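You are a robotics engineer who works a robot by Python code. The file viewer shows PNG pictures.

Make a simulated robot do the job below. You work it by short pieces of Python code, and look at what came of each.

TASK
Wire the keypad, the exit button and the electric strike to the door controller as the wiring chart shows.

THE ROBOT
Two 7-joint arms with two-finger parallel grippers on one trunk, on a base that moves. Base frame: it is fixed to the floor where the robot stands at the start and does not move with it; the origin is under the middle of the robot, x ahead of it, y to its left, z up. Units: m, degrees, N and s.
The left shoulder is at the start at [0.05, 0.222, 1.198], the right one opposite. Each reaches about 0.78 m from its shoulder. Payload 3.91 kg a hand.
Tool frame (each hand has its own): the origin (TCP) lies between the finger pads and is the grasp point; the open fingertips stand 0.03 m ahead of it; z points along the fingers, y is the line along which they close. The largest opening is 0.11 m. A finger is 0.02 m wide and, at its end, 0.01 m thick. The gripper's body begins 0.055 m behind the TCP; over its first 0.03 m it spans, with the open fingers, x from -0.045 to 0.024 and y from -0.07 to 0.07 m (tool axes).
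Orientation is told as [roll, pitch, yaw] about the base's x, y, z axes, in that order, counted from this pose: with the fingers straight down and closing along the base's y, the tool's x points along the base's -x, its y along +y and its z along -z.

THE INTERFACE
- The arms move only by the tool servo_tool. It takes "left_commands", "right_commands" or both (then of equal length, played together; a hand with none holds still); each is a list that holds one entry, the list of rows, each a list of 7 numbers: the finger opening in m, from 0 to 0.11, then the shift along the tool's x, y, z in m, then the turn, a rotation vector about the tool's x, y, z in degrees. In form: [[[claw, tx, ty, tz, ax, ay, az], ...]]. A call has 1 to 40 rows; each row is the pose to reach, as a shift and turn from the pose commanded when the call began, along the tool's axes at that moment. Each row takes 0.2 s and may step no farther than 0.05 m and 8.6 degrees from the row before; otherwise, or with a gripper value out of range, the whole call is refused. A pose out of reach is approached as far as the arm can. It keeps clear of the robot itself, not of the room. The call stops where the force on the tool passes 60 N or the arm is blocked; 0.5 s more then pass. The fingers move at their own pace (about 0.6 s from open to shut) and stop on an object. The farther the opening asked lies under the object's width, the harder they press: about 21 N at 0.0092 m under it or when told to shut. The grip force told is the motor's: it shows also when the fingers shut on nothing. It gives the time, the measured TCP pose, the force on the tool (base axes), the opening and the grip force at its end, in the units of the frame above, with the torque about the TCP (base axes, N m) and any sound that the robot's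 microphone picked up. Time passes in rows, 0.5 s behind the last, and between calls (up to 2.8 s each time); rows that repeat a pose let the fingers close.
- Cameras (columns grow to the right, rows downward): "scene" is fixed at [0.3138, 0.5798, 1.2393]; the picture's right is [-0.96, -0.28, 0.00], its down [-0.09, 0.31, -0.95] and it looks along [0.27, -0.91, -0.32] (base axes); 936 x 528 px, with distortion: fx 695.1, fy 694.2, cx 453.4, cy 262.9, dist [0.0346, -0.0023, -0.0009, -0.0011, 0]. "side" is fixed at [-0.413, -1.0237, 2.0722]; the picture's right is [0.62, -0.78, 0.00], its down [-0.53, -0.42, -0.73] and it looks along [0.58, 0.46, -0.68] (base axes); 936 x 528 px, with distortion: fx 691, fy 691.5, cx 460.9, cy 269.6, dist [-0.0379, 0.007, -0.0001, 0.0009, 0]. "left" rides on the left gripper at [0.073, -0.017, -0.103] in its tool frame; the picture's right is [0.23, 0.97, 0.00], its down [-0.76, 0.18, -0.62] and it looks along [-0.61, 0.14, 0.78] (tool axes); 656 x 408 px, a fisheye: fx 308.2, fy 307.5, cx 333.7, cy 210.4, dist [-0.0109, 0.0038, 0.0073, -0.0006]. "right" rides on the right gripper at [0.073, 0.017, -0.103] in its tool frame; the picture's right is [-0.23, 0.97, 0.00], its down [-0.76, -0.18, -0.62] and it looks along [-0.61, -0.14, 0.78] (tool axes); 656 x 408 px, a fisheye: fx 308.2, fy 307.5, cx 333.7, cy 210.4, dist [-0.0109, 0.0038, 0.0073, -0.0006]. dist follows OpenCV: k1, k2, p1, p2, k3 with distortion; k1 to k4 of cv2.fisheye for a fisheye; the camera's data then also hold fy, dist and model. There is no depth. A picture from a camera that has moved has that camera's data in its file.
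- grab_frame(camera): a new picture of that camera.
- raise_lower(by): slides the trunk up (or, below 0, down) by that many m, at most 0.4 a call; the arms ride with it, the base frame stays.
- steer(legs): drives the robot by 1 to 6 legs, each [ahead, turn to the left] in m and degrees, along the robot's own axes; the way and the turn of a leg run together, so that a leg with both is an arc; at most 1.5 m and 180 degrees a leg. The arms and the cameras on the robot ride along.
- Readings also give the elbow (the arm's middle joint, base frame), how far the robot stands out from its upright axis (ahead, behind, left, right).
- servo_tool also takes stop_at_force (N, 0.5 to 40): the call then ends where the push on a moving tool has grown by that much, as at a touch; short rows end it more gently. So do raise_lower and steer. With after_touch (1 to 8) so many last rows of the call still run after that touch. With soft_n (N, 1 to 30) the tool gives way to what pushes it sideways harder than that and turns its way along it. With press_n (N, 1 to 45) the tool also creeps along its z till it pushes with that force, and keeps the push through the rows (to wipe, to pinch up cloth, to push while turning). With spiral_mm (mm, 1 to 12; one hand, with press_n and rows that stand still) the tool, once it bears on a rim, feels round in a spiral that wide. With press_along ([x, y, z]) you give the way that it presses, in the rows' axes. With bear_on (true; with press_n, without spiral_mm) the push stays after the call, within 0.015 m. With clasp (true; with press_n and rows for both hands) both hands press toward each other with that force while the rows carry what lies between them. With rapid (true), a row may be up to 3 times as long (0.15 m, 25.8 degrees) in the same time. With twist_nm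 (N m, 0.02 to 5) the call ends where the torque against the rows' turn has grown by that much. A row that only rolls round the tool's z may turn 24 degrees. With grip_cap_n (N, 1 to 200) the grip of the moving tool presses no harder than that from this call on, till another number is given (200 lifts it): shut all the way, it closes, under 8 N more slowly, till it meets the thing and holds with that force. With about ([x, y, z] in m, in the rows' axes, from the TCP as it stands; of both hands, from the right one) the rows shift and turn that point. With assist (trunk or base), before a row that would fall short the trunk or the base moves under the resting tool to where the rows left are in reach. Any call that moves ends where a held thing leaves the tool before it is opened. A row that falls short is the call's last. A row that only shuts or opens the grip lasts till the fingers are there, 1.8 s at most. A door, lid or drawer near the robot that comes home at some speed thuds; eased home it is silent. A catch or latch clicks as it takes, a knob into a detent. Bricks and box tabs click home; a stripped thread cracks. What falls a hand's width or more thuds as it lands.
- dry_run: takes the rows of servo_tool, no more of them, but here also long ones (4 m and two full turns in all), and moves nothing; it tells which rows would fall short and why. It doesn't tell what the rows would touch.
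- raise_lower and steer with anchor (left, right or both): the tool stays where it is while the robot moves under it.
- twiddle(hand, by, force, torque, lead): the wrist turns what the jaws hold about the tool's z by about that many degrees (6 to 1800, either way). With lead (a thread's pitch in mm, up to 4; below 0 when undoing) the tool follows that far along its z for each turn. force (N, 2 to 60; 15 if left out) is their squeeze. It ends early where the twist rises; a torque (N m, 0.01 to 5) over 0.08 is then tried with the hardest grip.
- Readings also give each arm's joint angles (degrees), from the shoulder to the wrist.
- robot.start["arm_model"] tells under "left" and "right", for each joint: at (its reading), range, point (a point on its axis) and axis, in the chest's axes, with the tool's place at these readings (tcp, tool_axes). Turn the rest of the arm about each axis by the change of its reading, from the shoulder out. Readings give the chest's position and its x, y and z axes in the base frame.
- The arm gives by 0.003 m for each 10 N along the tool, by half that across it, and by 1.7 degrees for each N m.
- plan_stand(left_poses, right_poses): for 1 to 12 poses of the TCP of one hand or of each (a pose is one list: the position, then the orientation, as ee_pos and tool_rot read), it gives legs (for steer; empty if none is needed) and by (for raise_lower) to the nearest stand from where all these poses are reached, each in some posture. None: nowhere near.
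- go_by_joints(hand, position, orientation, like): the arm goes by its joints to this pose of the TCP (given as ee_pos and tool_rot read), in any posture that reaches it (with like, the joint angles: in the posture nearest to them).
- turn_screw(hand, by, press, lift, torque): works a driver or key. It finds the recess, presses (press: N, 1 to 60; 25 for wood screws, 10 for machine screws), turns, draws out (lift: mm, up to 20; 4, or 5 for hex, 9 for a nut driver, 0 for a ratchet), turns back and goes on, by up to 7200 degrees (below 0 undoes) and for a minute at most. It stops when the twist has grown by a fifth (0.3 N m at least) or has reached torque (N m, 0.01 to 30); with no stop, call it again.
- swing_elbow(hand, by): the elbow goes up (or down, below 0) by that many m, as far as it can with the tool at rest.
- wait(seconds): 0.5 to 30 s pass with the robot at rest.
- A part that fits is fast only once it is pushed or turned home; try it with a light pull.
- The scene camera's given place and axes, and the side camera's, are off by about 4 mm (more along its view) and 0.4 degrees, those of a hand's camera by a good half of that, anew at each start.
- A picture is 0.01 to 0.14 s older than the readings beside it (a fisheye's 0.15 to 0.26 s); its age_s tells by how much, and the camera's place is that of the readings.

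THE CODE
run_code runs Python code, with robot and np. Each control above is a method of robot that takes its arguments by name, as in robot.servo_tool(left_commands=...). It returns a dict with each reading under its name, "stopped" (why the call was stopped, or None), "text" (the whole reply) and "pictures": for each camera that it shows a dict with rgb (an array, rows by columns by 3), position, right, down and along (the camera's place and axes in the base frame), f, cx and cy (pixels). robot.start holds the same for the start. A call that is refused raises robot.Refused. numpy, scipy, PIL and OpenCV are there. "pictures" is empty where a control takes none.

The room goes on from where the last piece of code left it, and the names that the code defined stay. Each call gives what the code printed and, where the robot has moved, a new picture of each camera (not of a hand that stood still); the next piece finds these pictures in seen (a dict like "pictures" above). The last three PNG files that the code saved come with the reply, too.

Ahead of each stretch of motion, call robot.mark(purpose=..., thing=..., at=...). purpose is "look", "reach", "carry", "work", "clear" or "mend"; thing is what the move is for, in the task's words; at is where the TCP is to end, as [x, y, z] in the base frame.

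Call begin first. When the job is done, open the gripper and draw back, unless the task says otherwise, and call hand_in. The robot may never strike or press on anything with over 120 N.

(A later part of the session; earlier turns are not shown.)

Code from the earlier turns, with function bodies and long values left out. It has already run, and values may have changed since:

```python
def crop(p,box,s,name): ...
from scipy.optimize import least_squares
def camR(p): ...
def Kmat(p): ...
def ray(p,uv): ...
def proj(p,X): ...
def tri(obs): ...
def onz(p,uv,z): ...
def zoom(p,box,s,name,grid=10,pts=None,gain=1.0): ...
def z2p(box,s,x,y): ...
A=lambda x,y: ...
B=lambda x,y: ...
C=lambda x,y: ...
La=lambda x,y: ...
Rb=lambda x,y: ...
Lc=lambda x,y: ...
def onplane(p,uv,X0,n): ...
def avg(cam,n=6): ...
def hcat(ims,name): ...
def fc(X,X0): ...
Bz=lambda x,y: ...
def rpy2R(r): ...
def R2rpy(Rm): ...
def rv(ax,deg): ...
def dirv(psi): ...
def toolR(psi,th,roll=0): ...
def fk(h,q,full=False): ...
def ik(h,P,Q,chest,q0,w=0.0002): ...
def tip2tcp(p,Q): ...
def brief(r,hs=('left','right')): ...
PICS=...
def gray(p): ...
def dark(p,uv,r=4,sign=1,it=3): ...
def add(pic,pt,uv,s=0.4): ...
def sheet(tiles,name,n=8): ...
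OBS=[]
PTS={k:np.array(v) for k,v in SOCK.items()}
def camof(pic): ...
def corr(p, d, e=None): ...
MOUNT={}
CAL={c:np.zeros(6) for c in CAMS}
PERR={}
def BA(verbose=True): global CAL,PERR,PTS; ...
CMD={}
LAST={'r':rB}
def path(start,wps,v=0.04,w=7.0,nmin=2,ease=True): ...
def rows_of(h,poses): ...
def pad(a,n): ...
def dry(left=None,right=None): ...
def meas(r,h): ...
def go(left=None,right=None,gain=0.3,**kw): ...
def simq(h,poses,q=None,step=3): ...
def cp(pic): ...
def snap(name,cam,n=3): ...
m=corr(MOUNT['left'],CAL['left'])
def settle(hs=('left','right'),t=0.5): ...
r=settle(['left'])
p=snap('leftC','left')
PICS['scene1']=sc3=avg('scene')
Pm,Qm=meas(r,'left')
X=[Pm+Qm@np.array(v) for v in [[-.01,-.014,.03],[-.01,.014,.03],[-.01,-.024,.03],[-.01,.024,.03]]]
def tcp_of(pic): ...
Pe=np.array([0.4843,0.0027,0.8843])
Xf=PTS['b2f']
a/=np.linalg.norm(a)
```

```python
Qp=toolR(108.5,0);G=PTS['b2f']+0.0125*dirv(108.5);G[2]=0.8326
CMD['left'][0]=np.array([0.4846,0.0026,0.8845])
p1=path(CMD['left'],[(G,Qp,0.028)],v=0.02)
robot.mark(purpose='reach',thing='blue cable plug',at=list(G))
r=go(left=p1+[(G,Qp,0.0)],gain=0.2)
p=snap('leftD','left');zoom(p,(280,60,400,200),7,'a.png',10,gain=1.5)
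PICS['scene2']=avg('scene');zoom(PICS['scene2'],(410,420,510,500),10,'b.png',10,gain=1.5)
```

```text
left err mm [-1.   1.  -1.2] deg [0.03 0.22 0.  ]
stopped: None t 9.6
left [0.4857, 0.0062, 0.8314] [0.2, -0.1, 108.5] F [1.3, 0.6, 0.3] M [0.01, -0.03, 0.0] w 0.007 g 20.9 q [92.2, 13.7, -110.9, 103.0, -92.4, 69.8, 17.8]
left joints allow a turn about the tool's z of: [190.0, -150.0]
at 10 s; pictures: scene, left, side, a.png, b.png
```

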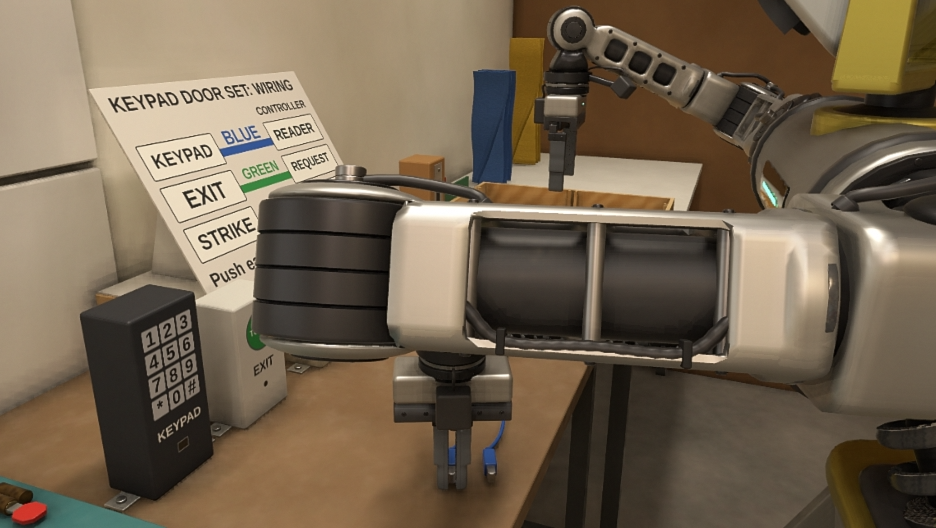

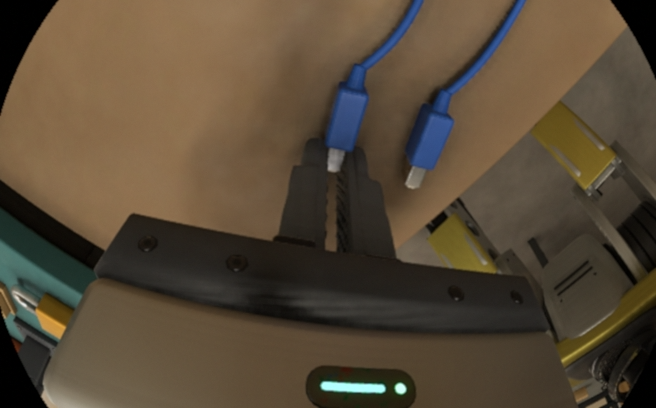

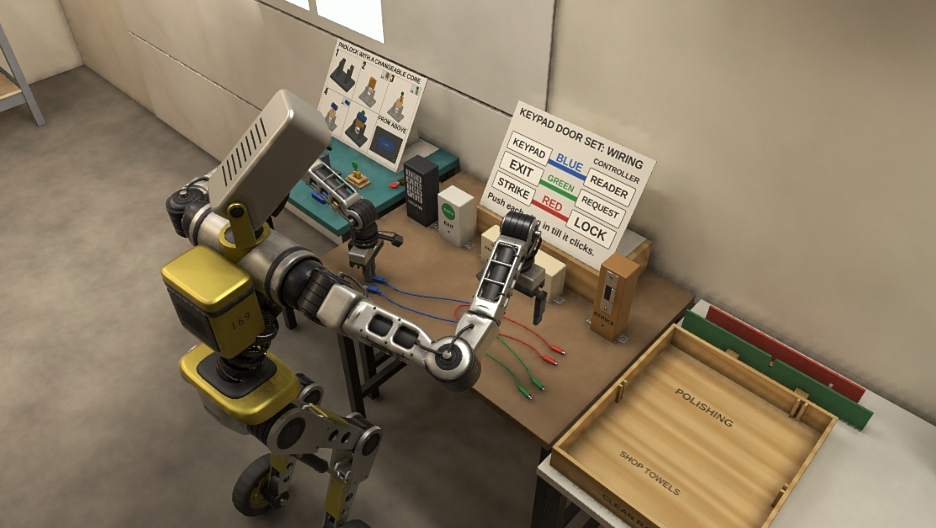

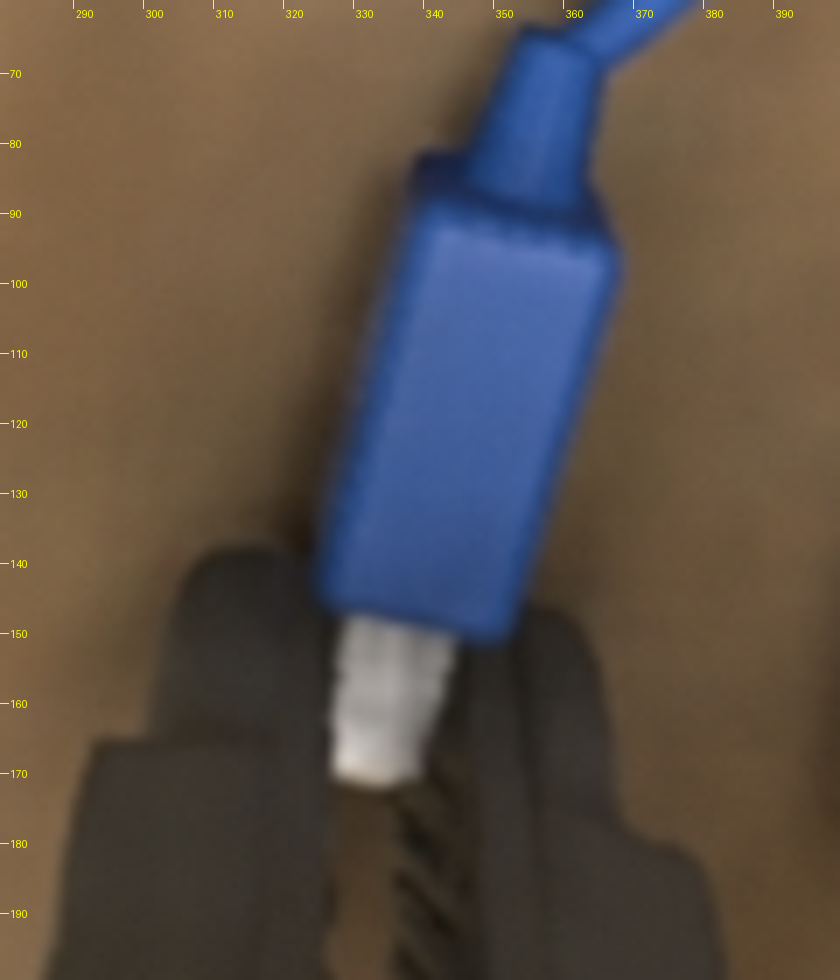

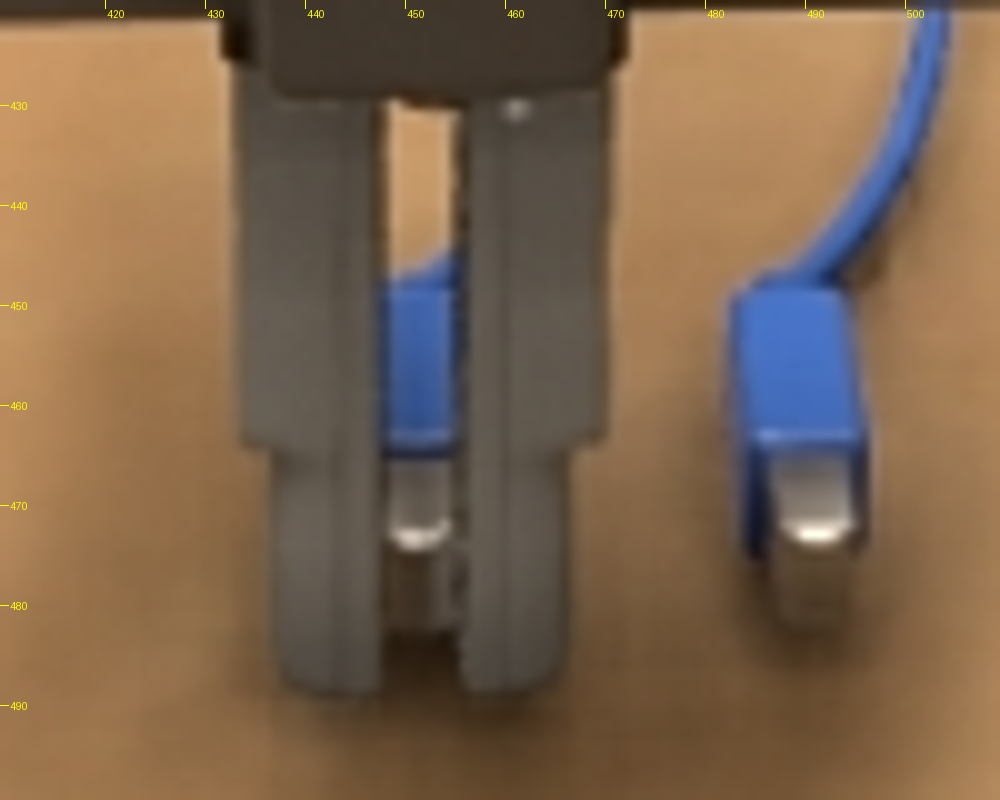

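```python
def mcam(h): return corr(MOUNT[h],CAL[h])
m=mcam('left')
for zt_ in (0.018,0.019,0.020,0.021):
    f=onz(m,z2p((280,60),7,418,627),zt_);b=onz(m,z2p((280,60),7,522,238),zt_)
    print(zt_,f.round(4),b.round(4),np.linalg.norm(f-b).round(4))
print(tcp_of('leftD')[0],CMD['left'][0])
SH_L=np.array([0.0122,0,0.026])   # shoulder centre of the plug in the left tool
def handover(H,psi=-5.2,phig=-55,tht=40,back=0.015,deep=0.004):
    Qg=toolR(psi,0,phig);Qt=toolR(psi,tht,phig+90)
    pg=H-Qg@SH_L
    pt=H-back*dirv(psi)-(0.03-deep)*Qt[:,2]
    return pg,Qg,pt,Qt
H=np.array([0.59,-0.10,0.895])
pg,Qg,pt,Qt=handover(H);print(pg,pt)
c=CMD['left']
pl=path(c,[(c[0]+[0.004,-0.004,0.035],toolR(100,0),0),(pg,Qg,0)])
pr=path(CMD['right'],[(pt-0.05*Qt[:,2],Qt,0.036)])
simq('left',pl);simq('right',pr)
dry(left=pl,right=pr)
```

```text
0.018 [0.0126 0.0008 0.018 ] [0.0392 0.0005 0.018 ] 0.0265
0.019 [0.0121 0.0009 0.019 ] [0.0389 0.0007 0.019 ] 0.0268
0.02 [0.0116 0.001  0.02  ] [0.0386 0.0008 0.02  ] 0.027
0.021 [0.0111 0.0012 0.021 ] [0.0383 0.0009 0.021 ] 0.0272
[0.48515706 0.00598348 0.83396194] [0.48649463 0.0054208  0.83236   ]
[ 0.60408008 -0.07989542  0.90991299] [ 0.55738265 -0.10850281  0.91131518]
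0 [  92.   14. -108.  103.  -92.   72.   14.] 0.0 0.0 elb [0.46 0.28 1.13] wr [0.49 0.   1.04]
3 [  93.   18. -103.  107.  -96.   72.   -1.] 0.0 0.0 elb [0.46 0.29 1.13] wr [0.48 0.01 1.07]
6 [  91.   22. -100.  110. -103.   65.  -17.] 0.0 0.0 elb [0.45 0.32 1.12] wr [0.48 0.03 1.07]
9 [  87.   26.  -97.  110. -106.   56.  -38.] 0.0 0.0 elb [0.45 0.33 1.1 ] wr [0.49 0.05 1.07]
12 [  82.   28.  -93.  105. -100.   46.  -66.] 0.0 0.0 elb [0.44 0.34 1.08] wr [0.52 0.07 1.05]
15 [  75.   26.  -86.   94.  -85.   44. -105.] 0.0 0.0 elb [0.44 0.34 1.05] wr [0.56 0.08 1.04]
18 [  67.   20.  -74.   79.  -74.   53. -140.] 0.0 0.0 elb [0.44 0.3  1.01] wr [0.61 0.08 1.02]
19 [  66.   18.  -72.   77.  -74.   55. -143.] 0.0 0.0 elb [0.44 0.3  1.01] wr [0.62 0.08 1.02]
0 [  36.   90.  -14.  106.   97. -109.   18.] 0.1 0.0 elb [ 0.19 -0.52  1.13] wr [ 0.45 -0.46  1.23]
3 [ 27.  95. -14. 121. 102. -82.  36.] 0.0 0.0 elb [ 0.18 -0.52  1.15] wr [ 0.43 -0.39  1.2 ]
6 [ 29.  79. -19. 135.  82. -74.  60.] 0.0 0.0 elb [ 0.22 -0.51  1.08] wr [ 0.41 -0.32  1.14]
9 [ 30.  57. -33. 142.  47. -74.  80.] 0.0 0.0 elb [ 0.27 -0.47  0.98] wr [ 0.4  -0.23  1.08]
11 [ 29.  50. -39. 141.  33. -73.  85.] 0.0 0.0 elb [ 0.28 -0.44  0.95] wr [ 0.39 -0.2   1.06]
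20 rows: every row is in reach
at 10 s; pictures: scene, side
```

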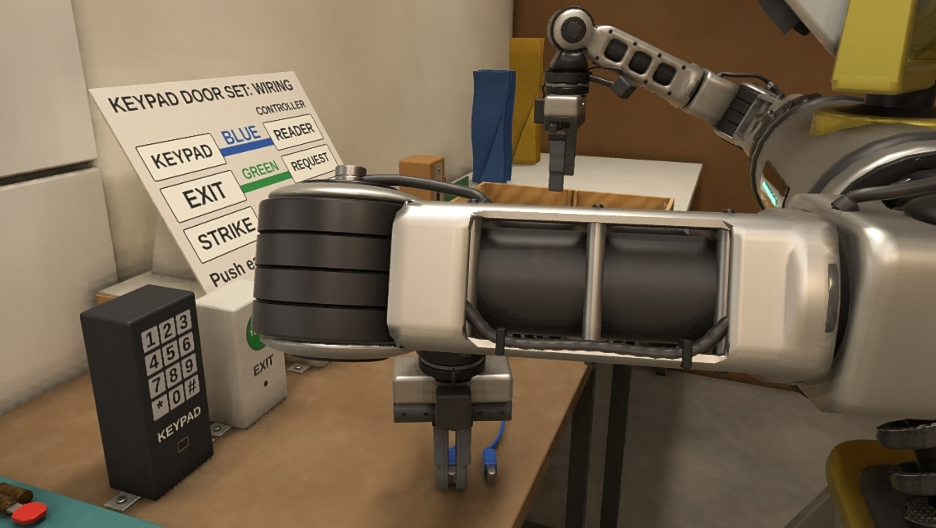

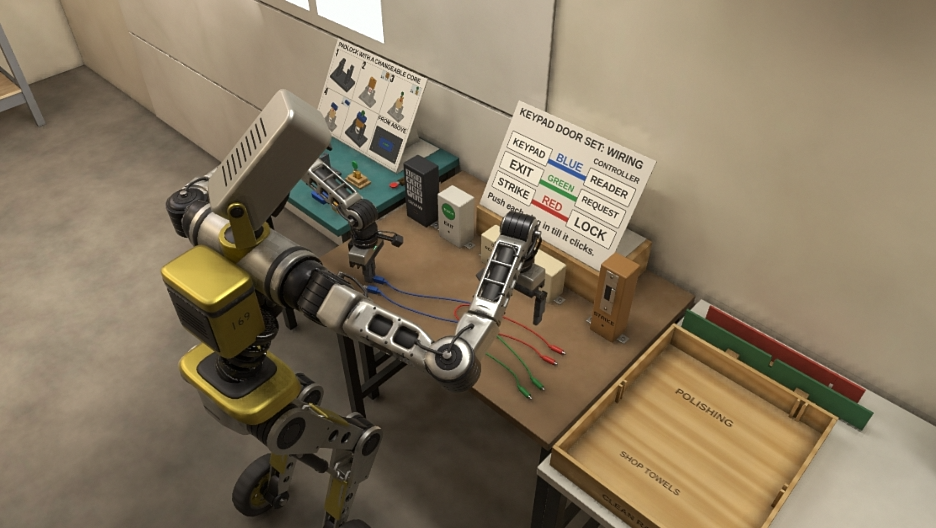

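```python
from scipy.spatial import cKDTree
def boxpts(x,y,z,s=0.005):
    g=[np.linspace(a,b,max(2,int((b-a)/s)+1)) for a,b in (x,y,z)]
    P=np.array(np.meshgrid(*g)).reshape(3,-1).T
    e=(np.isin(P[:,0],x)|np.isin(P[:,1],y)|np.isin(P[:,2],z));return P[e]
def handpts(h,w,fingers=True):
    sg=1 if h=='left' else -1
    B=[boxpts((-.045,.024),(-.07,.07),(-.085,-.055),.008),boxpts((-.045,.045),(-.055,.055),(-.25,-.085),.012),boxpts((.045,.105),(-.017*sg-.025,-.017*sg+.025),(-.15,-.085),.01)]
    if fingers:
        for s in (-1,1):
            B.append(boxpts((-.01,.01),tuple(sorted((s*w/2,s*(w/2+.011)))),(0,.03),.002));B.append(boxpts((-.011,.011),tuple(sorted((s*w/2,s*(w/2+.015)))),(-.055,0),.004))
    return np.vstack(B)
def gap(pl,pr):
    out=[]
    n=max(len(pl),len(pr))
    for a,b in zip(pad(pl,n),pad(pr,n)):
        A_=handpts('left',max(a[2],.008))@a[1].T+a[0];B_=handpts('right',max(b[2],.01))@b[1].T+b[0]
        out.append(cKDTree(A_).query(B_)[0].min())
    return (np.array(out)*1000).round(0)
H=np.array([0.615,-0.10,0.90])
pg,Qg,pt,Qt=handover(H,tht=35)
c=CMD['left']
pl=path(c,[(c[0]+[0.004,-0.004,0.035],toolR(100,0),0),(pg,Qg,0)])
pr=path(CMD['right'],[(pt-0.045*Qt[:,2],Qt,0.036)],nmin=len(pl))
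print(gap(pl,pr),gap([pl[-1]],[(pt,Qt,0.036)]))
simq('right',pr,step=6)
d=dry(left=pl,right=pr)
if 'every row' in d['text'] and gap(pl,pr).min()>15:
    robot.mark(purpose='carry',thing='blue cable plug',at=list(pg))
    r=go(left=pl,right=pr,gain=0.15)
    p=snap('rightE','right');snap('leftE','left')
    zoom(p,(250,70,430,230),6,'a.png',10,gain=1.3)
    zoom(PICS['leftE'],(280,60,400,200),7,'b.png',10,gain=1.3)
```

```text
[302. 280. 264. 248. 228. 209. 192. 177. 165. 153. 140. 128. 117. 107.
  94.  76.  60.  45.  39.  38.] [6.]
0 [  41.   88.  -18.  104.   95. -111.   16.] 0.1 0.0 elb [ 0.19 -0.52  1.12] wr [ 0.45 -0.47  1.23]
6 [ 47.  86. -30. 119.  98. -90.  38.] 0.0 0.0 elb [ 0.2  -0.52  1.11] wr [ 0.45 -0.39  1.19]
12 [ 47.  74. -38. 130.  81. -73.  62.] 0.0 0.0 elb [ 0.25 -0.5   1.07] wr [ 0.44 -0.3   1.14]
18 [ 44.  54. -48. 132.  48. -67.  83.] 0.0 0.0 elb [ 0.31 -0.46  1.  ] wr [ 0.44 -0.21  1.08]
19 [ 44.  53. -49. 132.  46. -67.  84.] 0.0 0.0 elb [ 0.31 -0.45  0.99] wr [ 0.44 -0.21  1.08]
20 rows: every row is in reach
left err mm [-0.4 -0.4 -0.1] deg [-0.3   0.03  0.1 ]
right err mm [-0.2  0.6 -0.7] deg [-0.12  0.2  -0.22]
stopped: None t 14.3
left [0.6287, -0.0803, 0.9148] [-55.3, 0.0, -5.1] F [-1.2, -0.3, -0.3] M [-0.01, -0.04, 0.01] w 0.007 g 21.0 q [72.4, 16.6, -79.5, 69.4, -62.3, 52.7, -150.1]
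right [0.5563, -0.1276, 0.9469] [40.3, -27.9, -27.2] F [0.1, -0.4, 0.8] M [-0.02, -0.01, 0.02] w 0.0357 g 0.1 q [32.5, 44.8, -34.6, 132.2, 44.2, -75.4, 75.6]
left joints allow a turn about the tool's z of: [20.0, -360.0]
right joints allow a turn about the tool's z of: [140.0, -310.0]
at 14 s; pictures: scene, right, left, side, a.png, b.png
```

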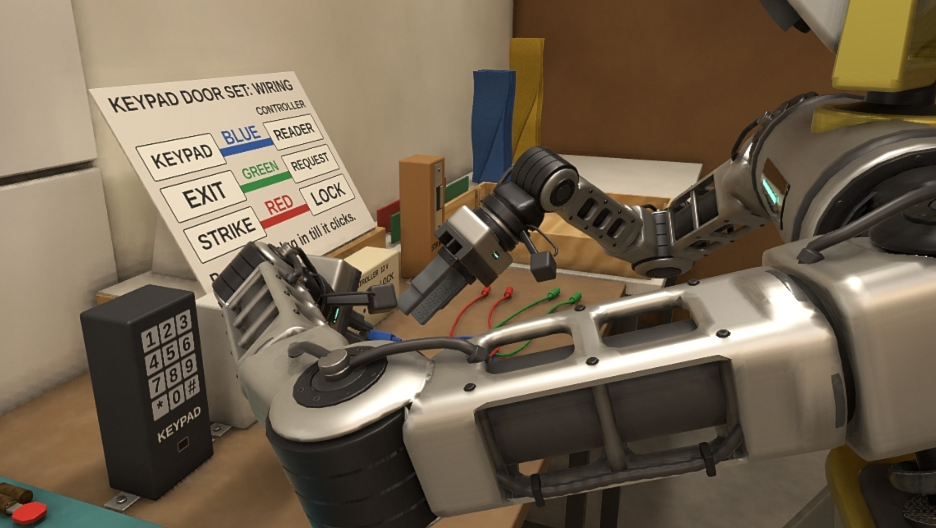

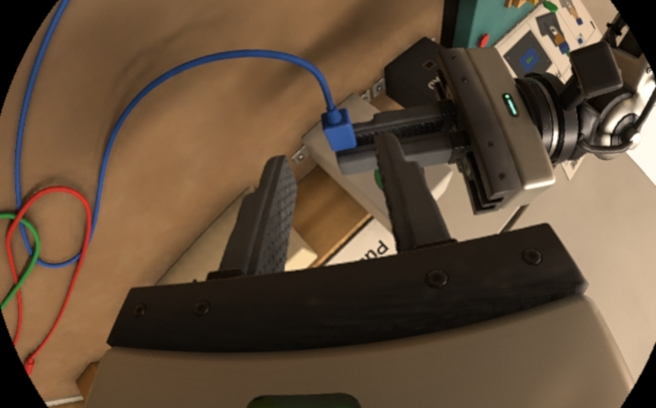

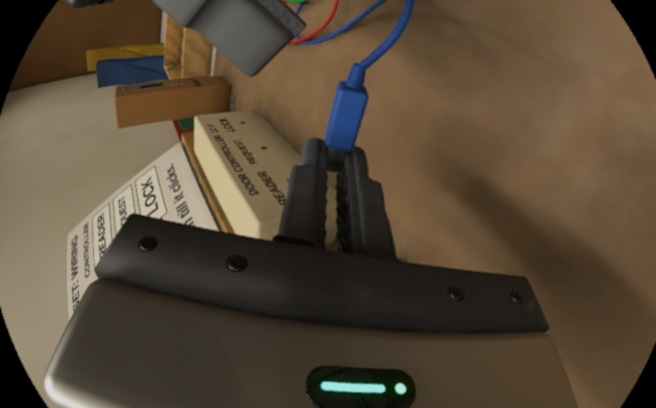

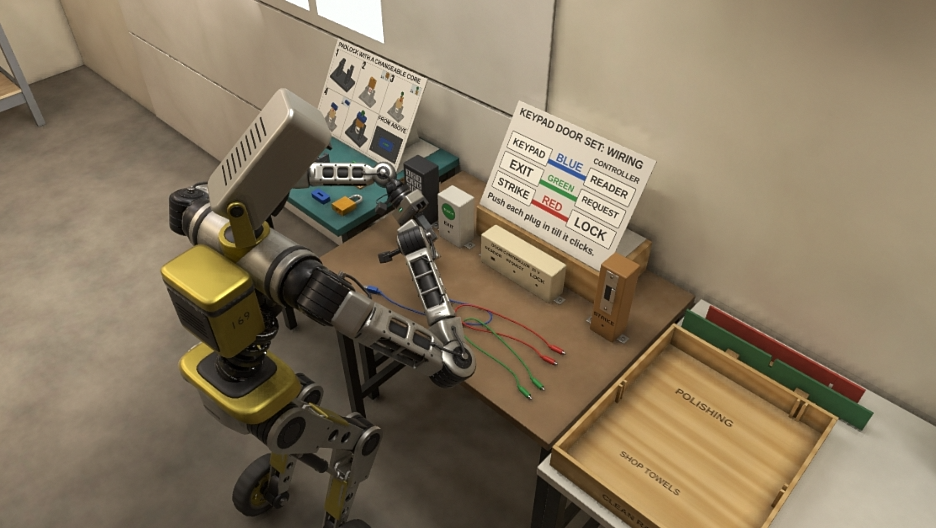

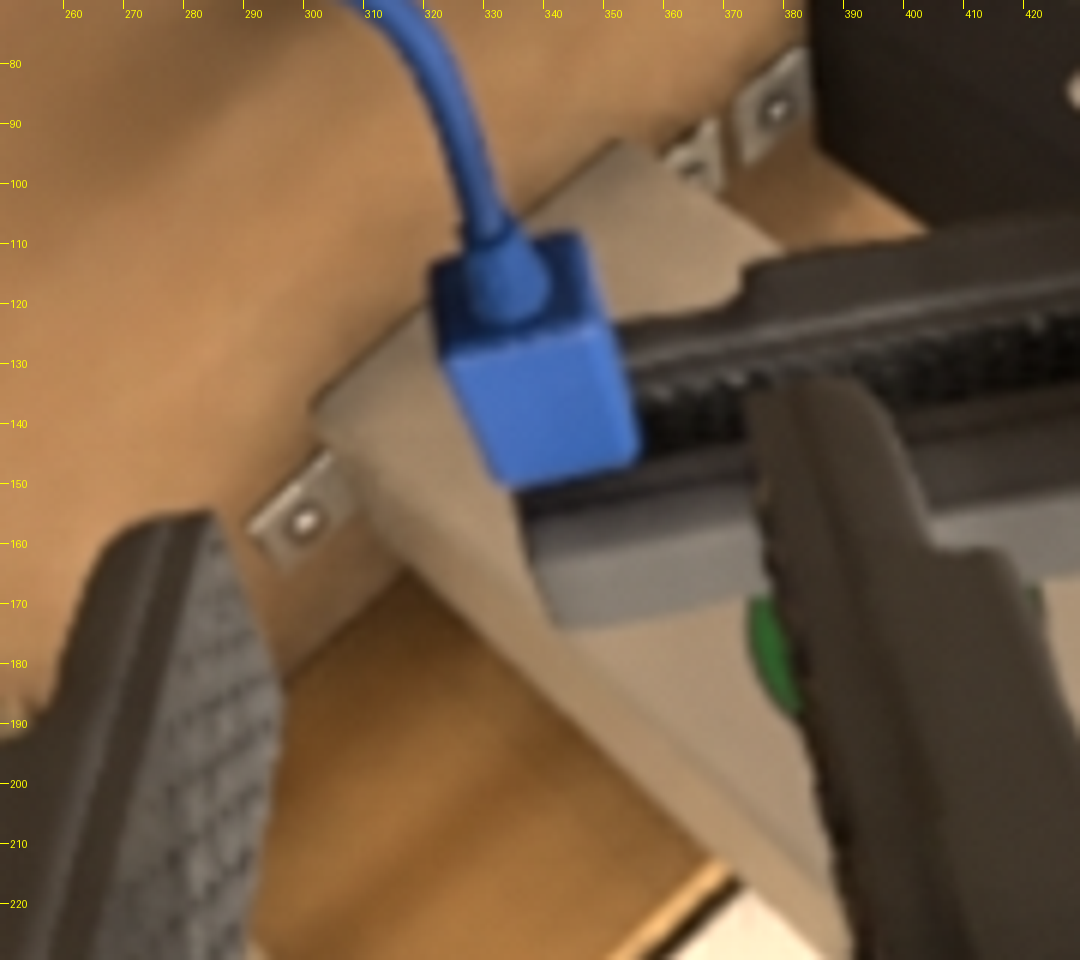

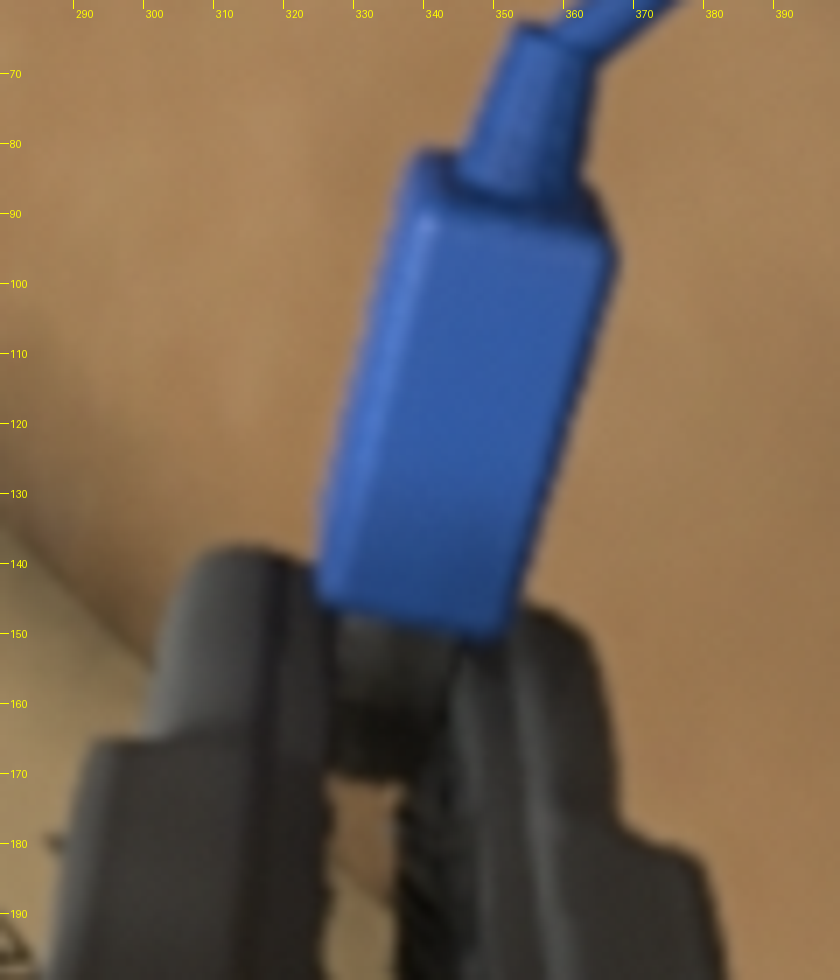

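```python
def plugaxes(th):  # plug axis, left, up in the tool frame of a hand tilted by th
    Q=toolR(0,th);return Q.T@np.array([1.,0,0]),Q.T@np.array([0,1.,0]),Q.T@np.array([0,0,1.])
def boxc(sh,a,l,u,W=0.0148,Hh=0.012,Ln=0.027):
    return np.array([sh-Ln*a-W/2*l+Hh/2*u, sh-Ln*a+W/2*l+Hh/2*u, sh+W/2*l+Hh/2*u, sh-W/2*l+Hh/2*u, sh-Ln*a-W/2*l-Hh/2*u, sh-Ln*a+W/2*l-Hh/2*u])
a_,l_,u_=plugaxes(35)
pc,Qc,_=CMD['right'];sh_pred=Qc.T@(H-pc);print('pred',sh_pred.round(4))
uv=np.array([z2p((250,70),6,*q) for q in [(441,358),(603,322),(642,462),(502,493),(427,264),(581,229)]])
m=mcam('right')
print((proj(m,boxc(sh_pred,a_,l_,u_))-uv).round(1))
def f(x): return np.r_[(proj(m,boxc(x[:3],a_,l_,u_,x[3],x[4]))-uv).ravel()/0.5,(x[:3]-sh_pred)/0.0015]
s=least_squares(f,np.r_[sh_pred,0.0148,0.012],x_scale=.001);print(s.x.round(4),s.fun.round(1))
print('offset a,l,u',[(round(float((s.x[:3]-sh_pred)@v)*1000,1)) for v in (a_,l_,u_)])
sh_fit=s.x[:3]
zoom(PICS['rightE'],(300,90,380,170),12,'a.png',10,gain=1.3,pts=proj(m,boxc(s.x[:3],a_,l_,u_,s.x[3],s.x[4])))
for h in ('left','right'): print(h,tcp_of(h+'E')[0]-CMD[h][0],meas(r,h)[0]-CMD[h][0])
```

```text
pred [-0.0124  0.0001  0.0795]
[[-5.5  0.5]
 [-6.4  0.9]
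 [-6.2 -0.3]
 [-5.8 -0.8]
 [-5.5 -1.1]
 [-5.9 -0.8]]
[-0.0129  0.0034  0.0781  0.015   0.0112] [ 0.4  0.7 -0.   1.4 -1.1 -0.6 -1.4 -1.4  0.5 -0.4  1.   0.1 -0.3  2.3
 -0.9]
offset a,l,u [-0.4, 3.4, 1.4]
left [-0.00018141  0.00032652  0.00207663] [-3.23066394e-04 -3.43894519e-04 -9.60392434e-05]
right [-0.00135924  0.00086945  0.00024318] [-0.00015469  0.00048568 -0.00063046]
at 14 s; pictures: a.png
```

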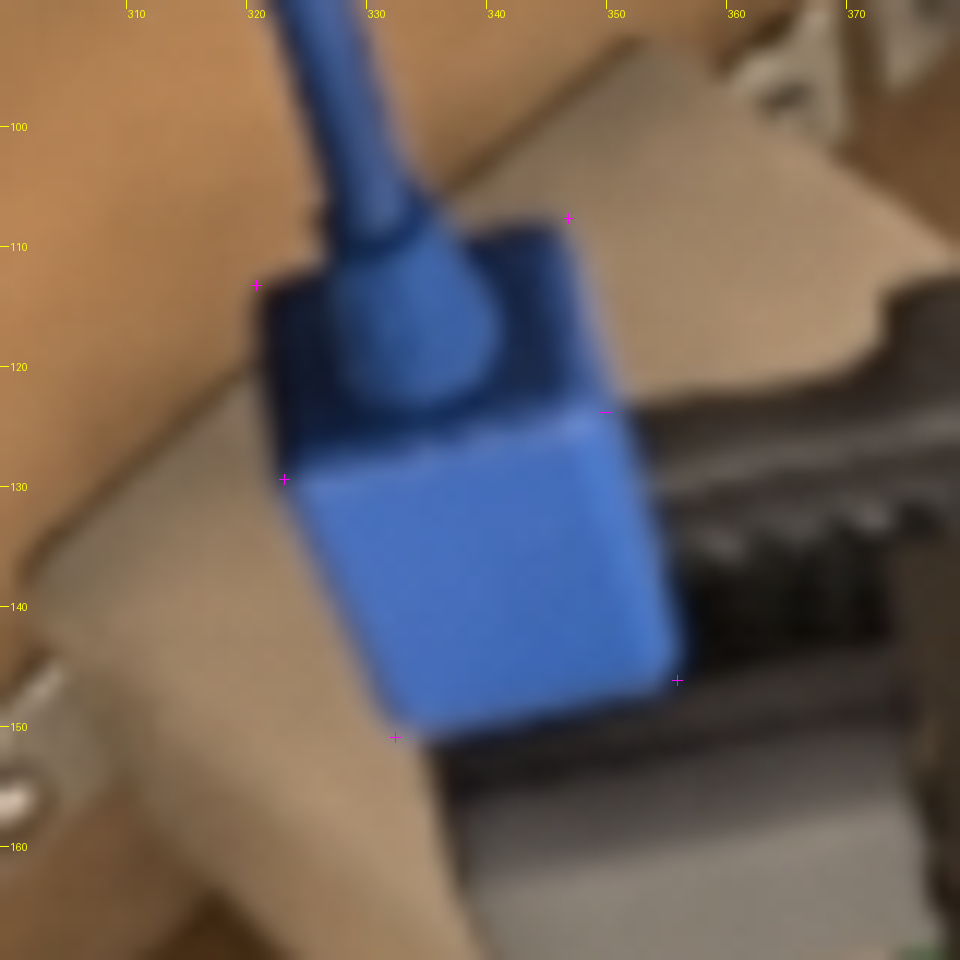

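```python
print(proj(m,[[.01,-.0186,.03],[.01,.0186,.03]]).round(1),z2p((250,70),6,212,512),z2p((250,70),6,745,395))
SH_R=0.015*a_+np.array([0,0,0.026]);print(SH_R)
pc,Qc,_=CMD['right'];tgt=pc+Qc@(sh_fit-SH_R)
pr=path(CMD['right'],[(tgt,Qc,0.03)],v=0.018)
robot.mark(purpose='reach',thing='blue cable plug',at=list(tgt))
r=go(right=pr+[(tgt,Qc,0.0)],gain=0.1);brief(r,['left'])
p=snap('rightF','right');snap('leftF','left')
zoom(p,(270,90,400,230),7,'a.png',10,gain=1.4)
zoom(PICS['leftF'],(250,30,430,200),6,'b.png',10,gain=1.4)
```

```text
[[289.9 152.3]
 [367.5 135.9]] (284.8333333333333, 154.83333333333331) (373.6666666666667, 135.33333333333331)
[-0.01228728  0.          0.03460365]
right err mm [-1.4 -0.3 -0.8] deg [-0.21  0.34 -0.08]
stopped: None t 16.1
right [0.5824, -0.1077, 0.9198] [40.1, -27.8, -27.0] F [-0.6, -0.3, 0.4] M [-0.03, 0.02, 0.07] w 0.0153 g 21.2 q [33.3, 39.2, -39.0, 124.6, 39.2, -72.4, 73.1]
right joints allow a turn about the tool's z of: [140.0, -330.0]
stopped: None t 16.1
left [0.6288, -0.0801, 0.9151] [-55.3, 0.1, -5.1] F [0.7, -0.8, 0.7] M [-0.02, 0.05, -0.08] w 0.007 g 21.2 q [72.5, 16.5, -79.5, 69.3, -62.2, 52.9, -150.1]
at 16 s; pictures: scene, right, side, a.png, b.png
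```

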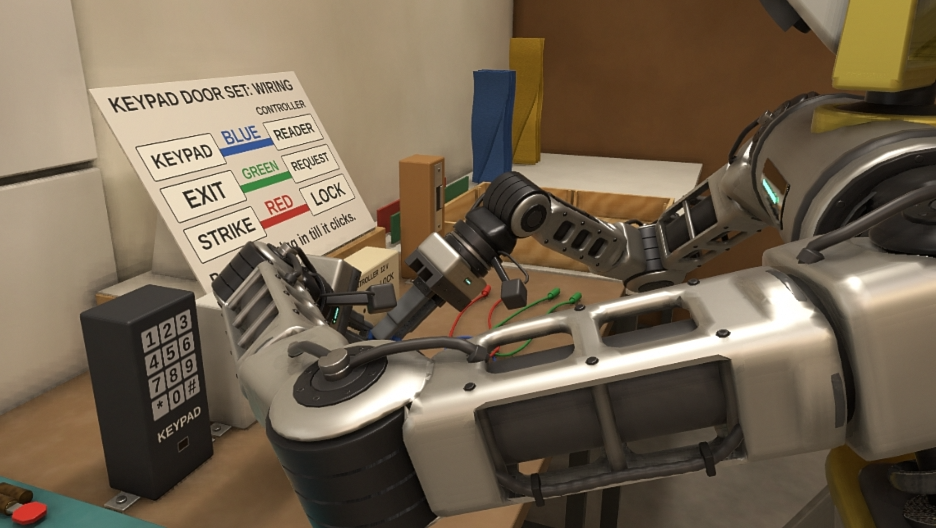

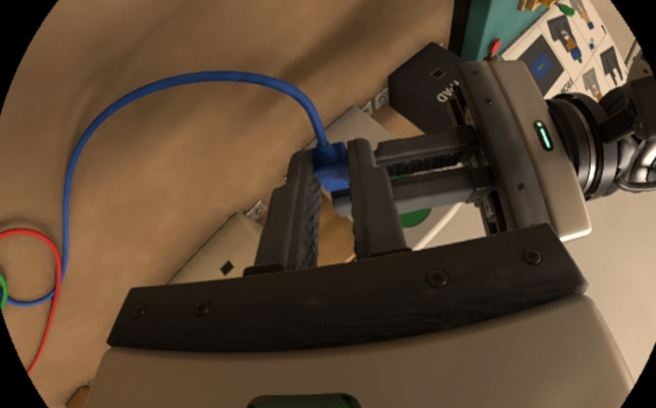

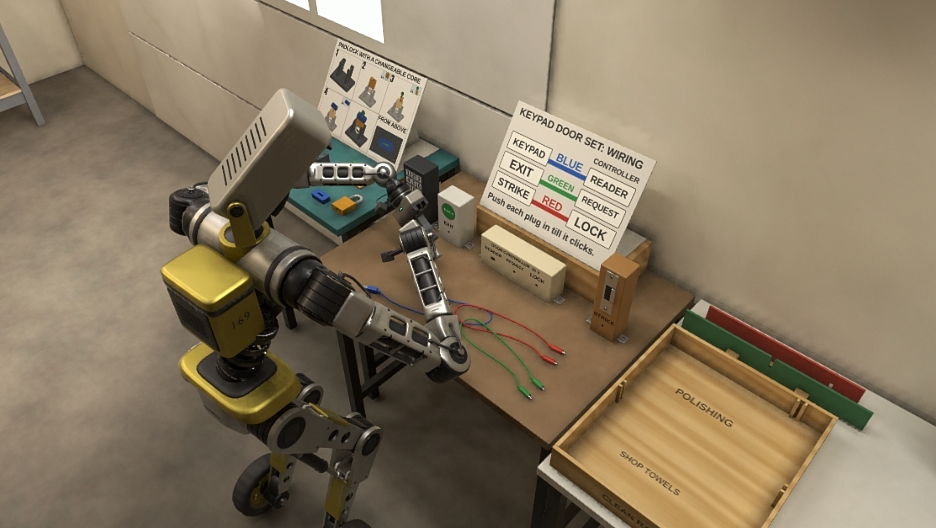

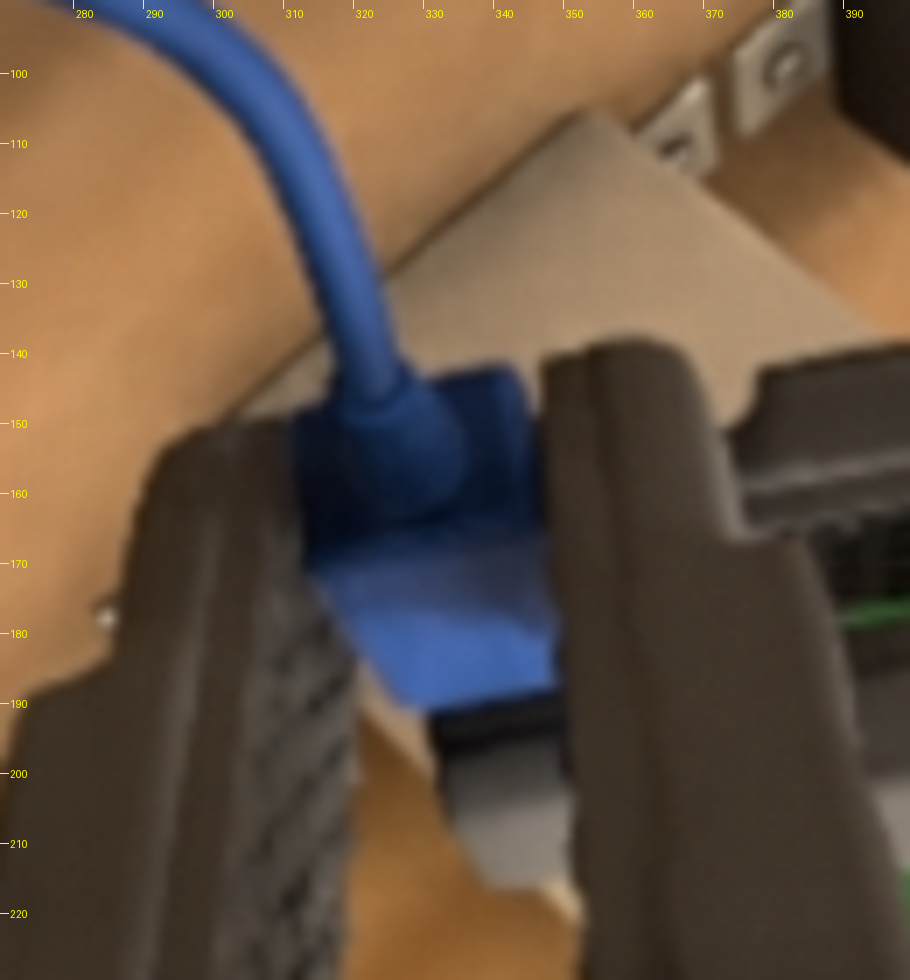

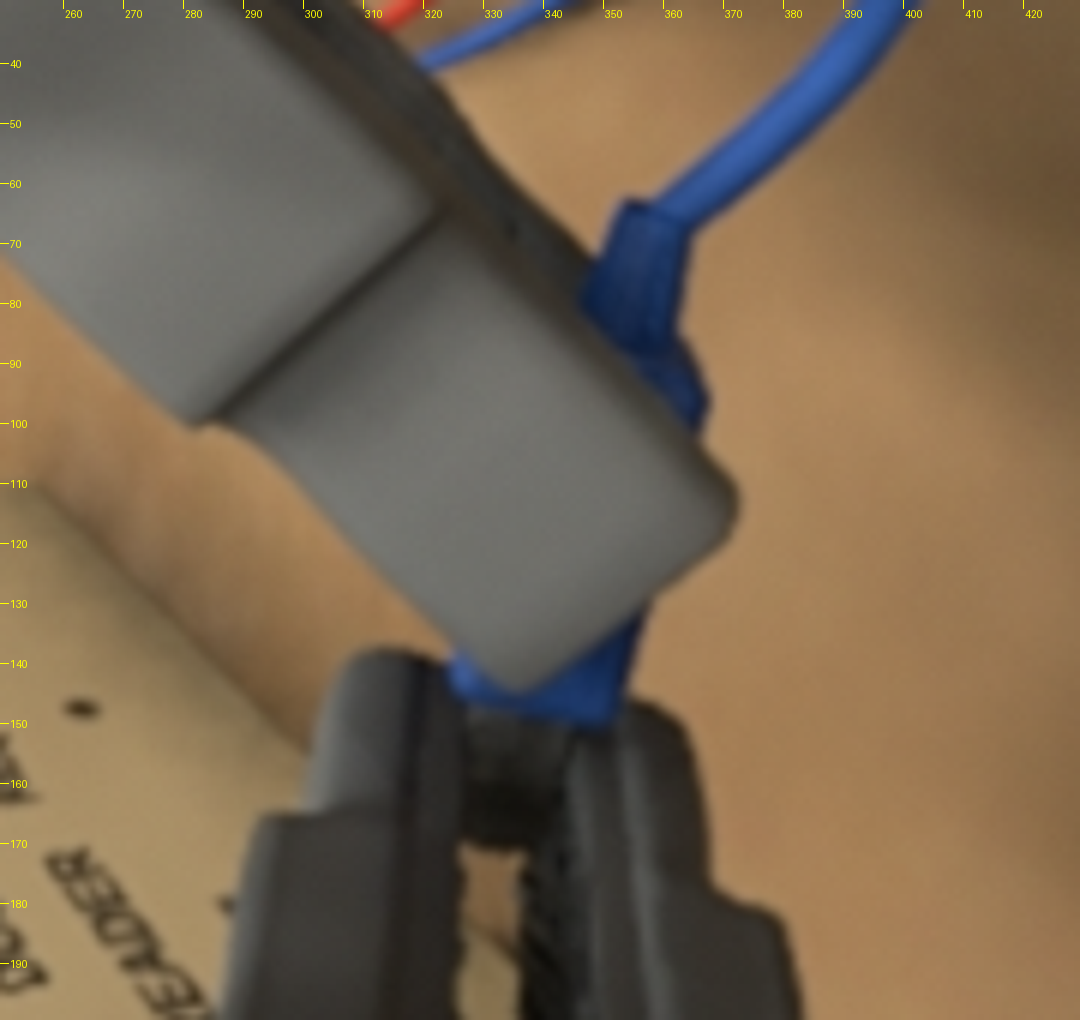

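```python
def addsock(pic,pts,rad={},s=0.25,show=True):
    t=[]
    for pt in pts:
        p=PICS[pic];u0=proj(cp(pic),PTS[pt]);dist=np.linalg.norm(PTS[pt]-p['position'])
        r_=rad.get(pt,max(3.5,(0.0105 if pt in('reader','keypad') else 0.005)*p['f']/dist+1.5))
        u=dark(p,u0,r_)
        if pt=='keypad': u=u0
        else: add(pic,pt,u,s)
        print(pic,pt,u.round(2),(u-u0).round(1))
        b=(int(u0[0])-20,int(u0[1])-20,int(u0[0])+20,int(u0[1])+20)
        im=zoom(p,b,8,None,10,pts=u,gain=2.5 if pt=='keypad' else 1.3);t.append(im);print('   box',b)
    return t
t=addsock('rightF',['reader','keypad'])+addsock('leftF',['lock','request'])
PICS['side2']=avg('side');t+=addsock('side2',['reader'])
sheet(t,'a.png',5)
```

```text
rightF reader [226.64 267.03] [1.8 0.5]
   box (204, 246, 244, 286)
rightF keypad [434.72  72.68] [0. 0.]
   box (414, 52, 454, 92)
leftF lock [241.88 122.4 ] [-1.7 -1.7]
   box (223, 104, 263, 144)
leftF request [263.18 147.72] [-2.1 -1.9]
   box (245, 129, 285, 169)
side2 reader [492.42 258.19] [0.1 0. ]
   box (472, 238, 512, 278)
at 16 s; pictures: a.png
```

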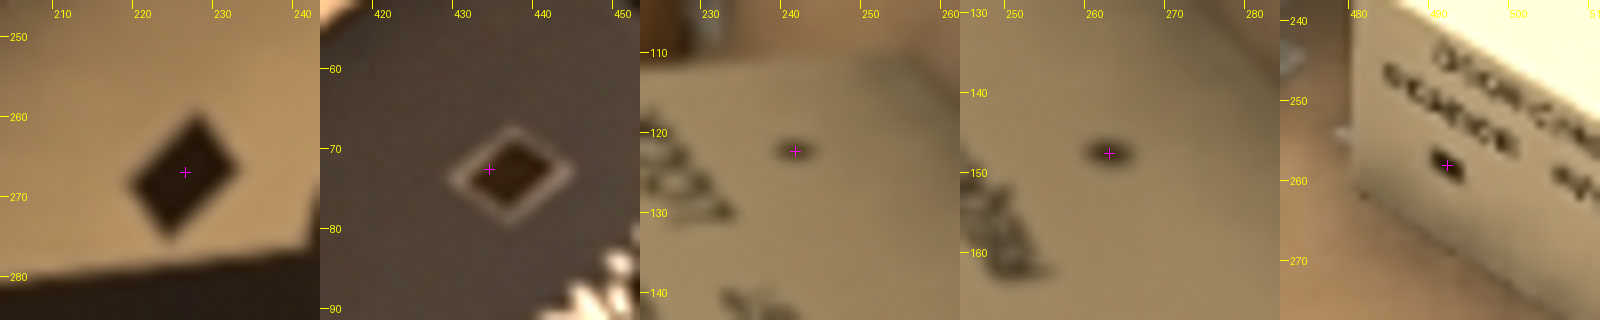

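```python
add('rightF','keypad',z2p((414,52),8,510-320,174),0.4)
import inspect
BA()
c=CMD['left'];pl=[(c[0],c[1],0.028)]+path((c[0],c[1],0.028),[(c[0]-0.045*c[1][:,2],c[1],0.028)],v=0.025)
robot.mark(purpose='clear',thing='blue cable plug',at=list(pl[-1][0]))
r=go(left=pl,gain=0.15);brief(r,['right'])
p=snap('rightG','right');snap('leftG','left')
zoom(p,(295,130,375,220),12,'a.png',10,gain=1.4)
zoom(PICS['leftG'],(290,30,400,170),8,'b.png',10,gain=1.4)
```

```text
scene0 {}
side0 {}
left0 {}
leftB {}
leftA {}
rightB {}
rightA {}
side1 {}
right0 {}
leftC {}
rightF {}
leftF {}
side2 {}
tool left [ 0.01   -0.0146  0.03  ] [ 0.1 -0.2]
tool left [0.01   0.0146 0.03  ] [-0.9 -0.7]
tool left [ 0.01   -0.0557  0.03  ] [ 0.1 -0.3]
tool left [0.01   0.0557 0.03  ] [-0.3 -0.1]
tool left [-0.01   -0.0557  0.03  ] [-0.2  0.3]
tool left [-0.01    0.0557  0.03  ] [-1.2  0.6]
tool right [ 0.01   -0.0557  0.03  ] [ 0.5 -0.5]
tool right [0.01   0.0557 0.03  ] [-0.9 -0.9]
tool right [-0.01   -0.0557  0.03  ] [1.4 0. ]
tool right [-0.01    0.0557  0.03  ] [-0.4  1.3]
scene [-0.9 -0.3  5.2] [-0.22 -0.02 -0.02] +- [1.6 1.9 2. ]
side [ 0.3  1.2 -3.9] [-0.13  0.14 -0.25] +- [2.8 2.8 3.2]
left [ 1.2  0.9 -1.4] [ 0.09 -0.01  0.  ] +- [0.4 0.4 0.6]
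right [-0.2 -0.9  3.5] [ 0.04 -0.19 -0.08] +- [0.4 0.5 0.6]
keypad [0.7487 0.0701 0.8408] [0.9 0.7 0.9]
exit [ 0.7364 -0.0643  0.8408] [0.8 0.5 0.8]
reader [ 0.7215 -0.2285  0.8406] [0.8 0.7 0.7]
request [ 0.7144 -0.3032  0.8406] [0.7 0.6 0.7]
lock [ 0.7078 -0.3779  0.8406] [0.7 0.6 0.7]
strike [ 0.6895 -0.5829  0.8398] [0.9 0.8 1. ]
g1 [ 0.4288 -0.5338  0.8085] [0.8 0.8 1.5]
g2 [ 0.4668 -0.5441  0.8085] [0.8 0.8 1.5]
r1 [ 0.5426 -0.5266  0.8081] [0.9 0.8 1.3]
r2 [ 0.5819 -0.5241  0.808 ] [0.9 0.8 1.3]
b1 [ 0.457  -0.0321  0.8108] [0.6 0.6 1.1]
b2 [ 0.4952 -0.0196  0.8104] [0.6 0.6 1. ]
b2f [ 0.4907 -0.0071  0.8147] [0.5 0.6 1. ]
b2r [ 0.4993 -0.0324  0.8154] [0.5 0.5 1.1]
b1f [ 0.4529 -0.0199  0.8149] [0.6 0.5 1. ]
b1r [ 0.4616 -0.0451  0.8145] [0.6 0.5 1.1]
left err mm [-1.3  0.6 -0.6] deg [-0.25  0.12  0.09]
stopped: None t 17.8
left [0.6311, -0.0426, 0.9401] [-55.3, 0.1, -5.1] F [0.1, 0.1, 0.1] M [0.01, 0.01, -0.01] w 0.028 g 0.2 q [74.1, 22.3, -77.5, 73.4, -60.7, 56.4, -149.7]
left joints allow a turn about the tool's z of: [20.0, -360.0]
stopped: None t 17.8
right [0.5826, -0.108, 0.9201] [40.2, -28.0, -27.0] F [0.5, 0.1, 0.0] M [0.0, 0.02, 0.02] w 0.0152 g 20.7 q [33.3, 39.1, -38.9, 124.6, 39.1, -72.5, 73.2]
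at 18 s; pictures: scene, left, side, a.png, b.png
```

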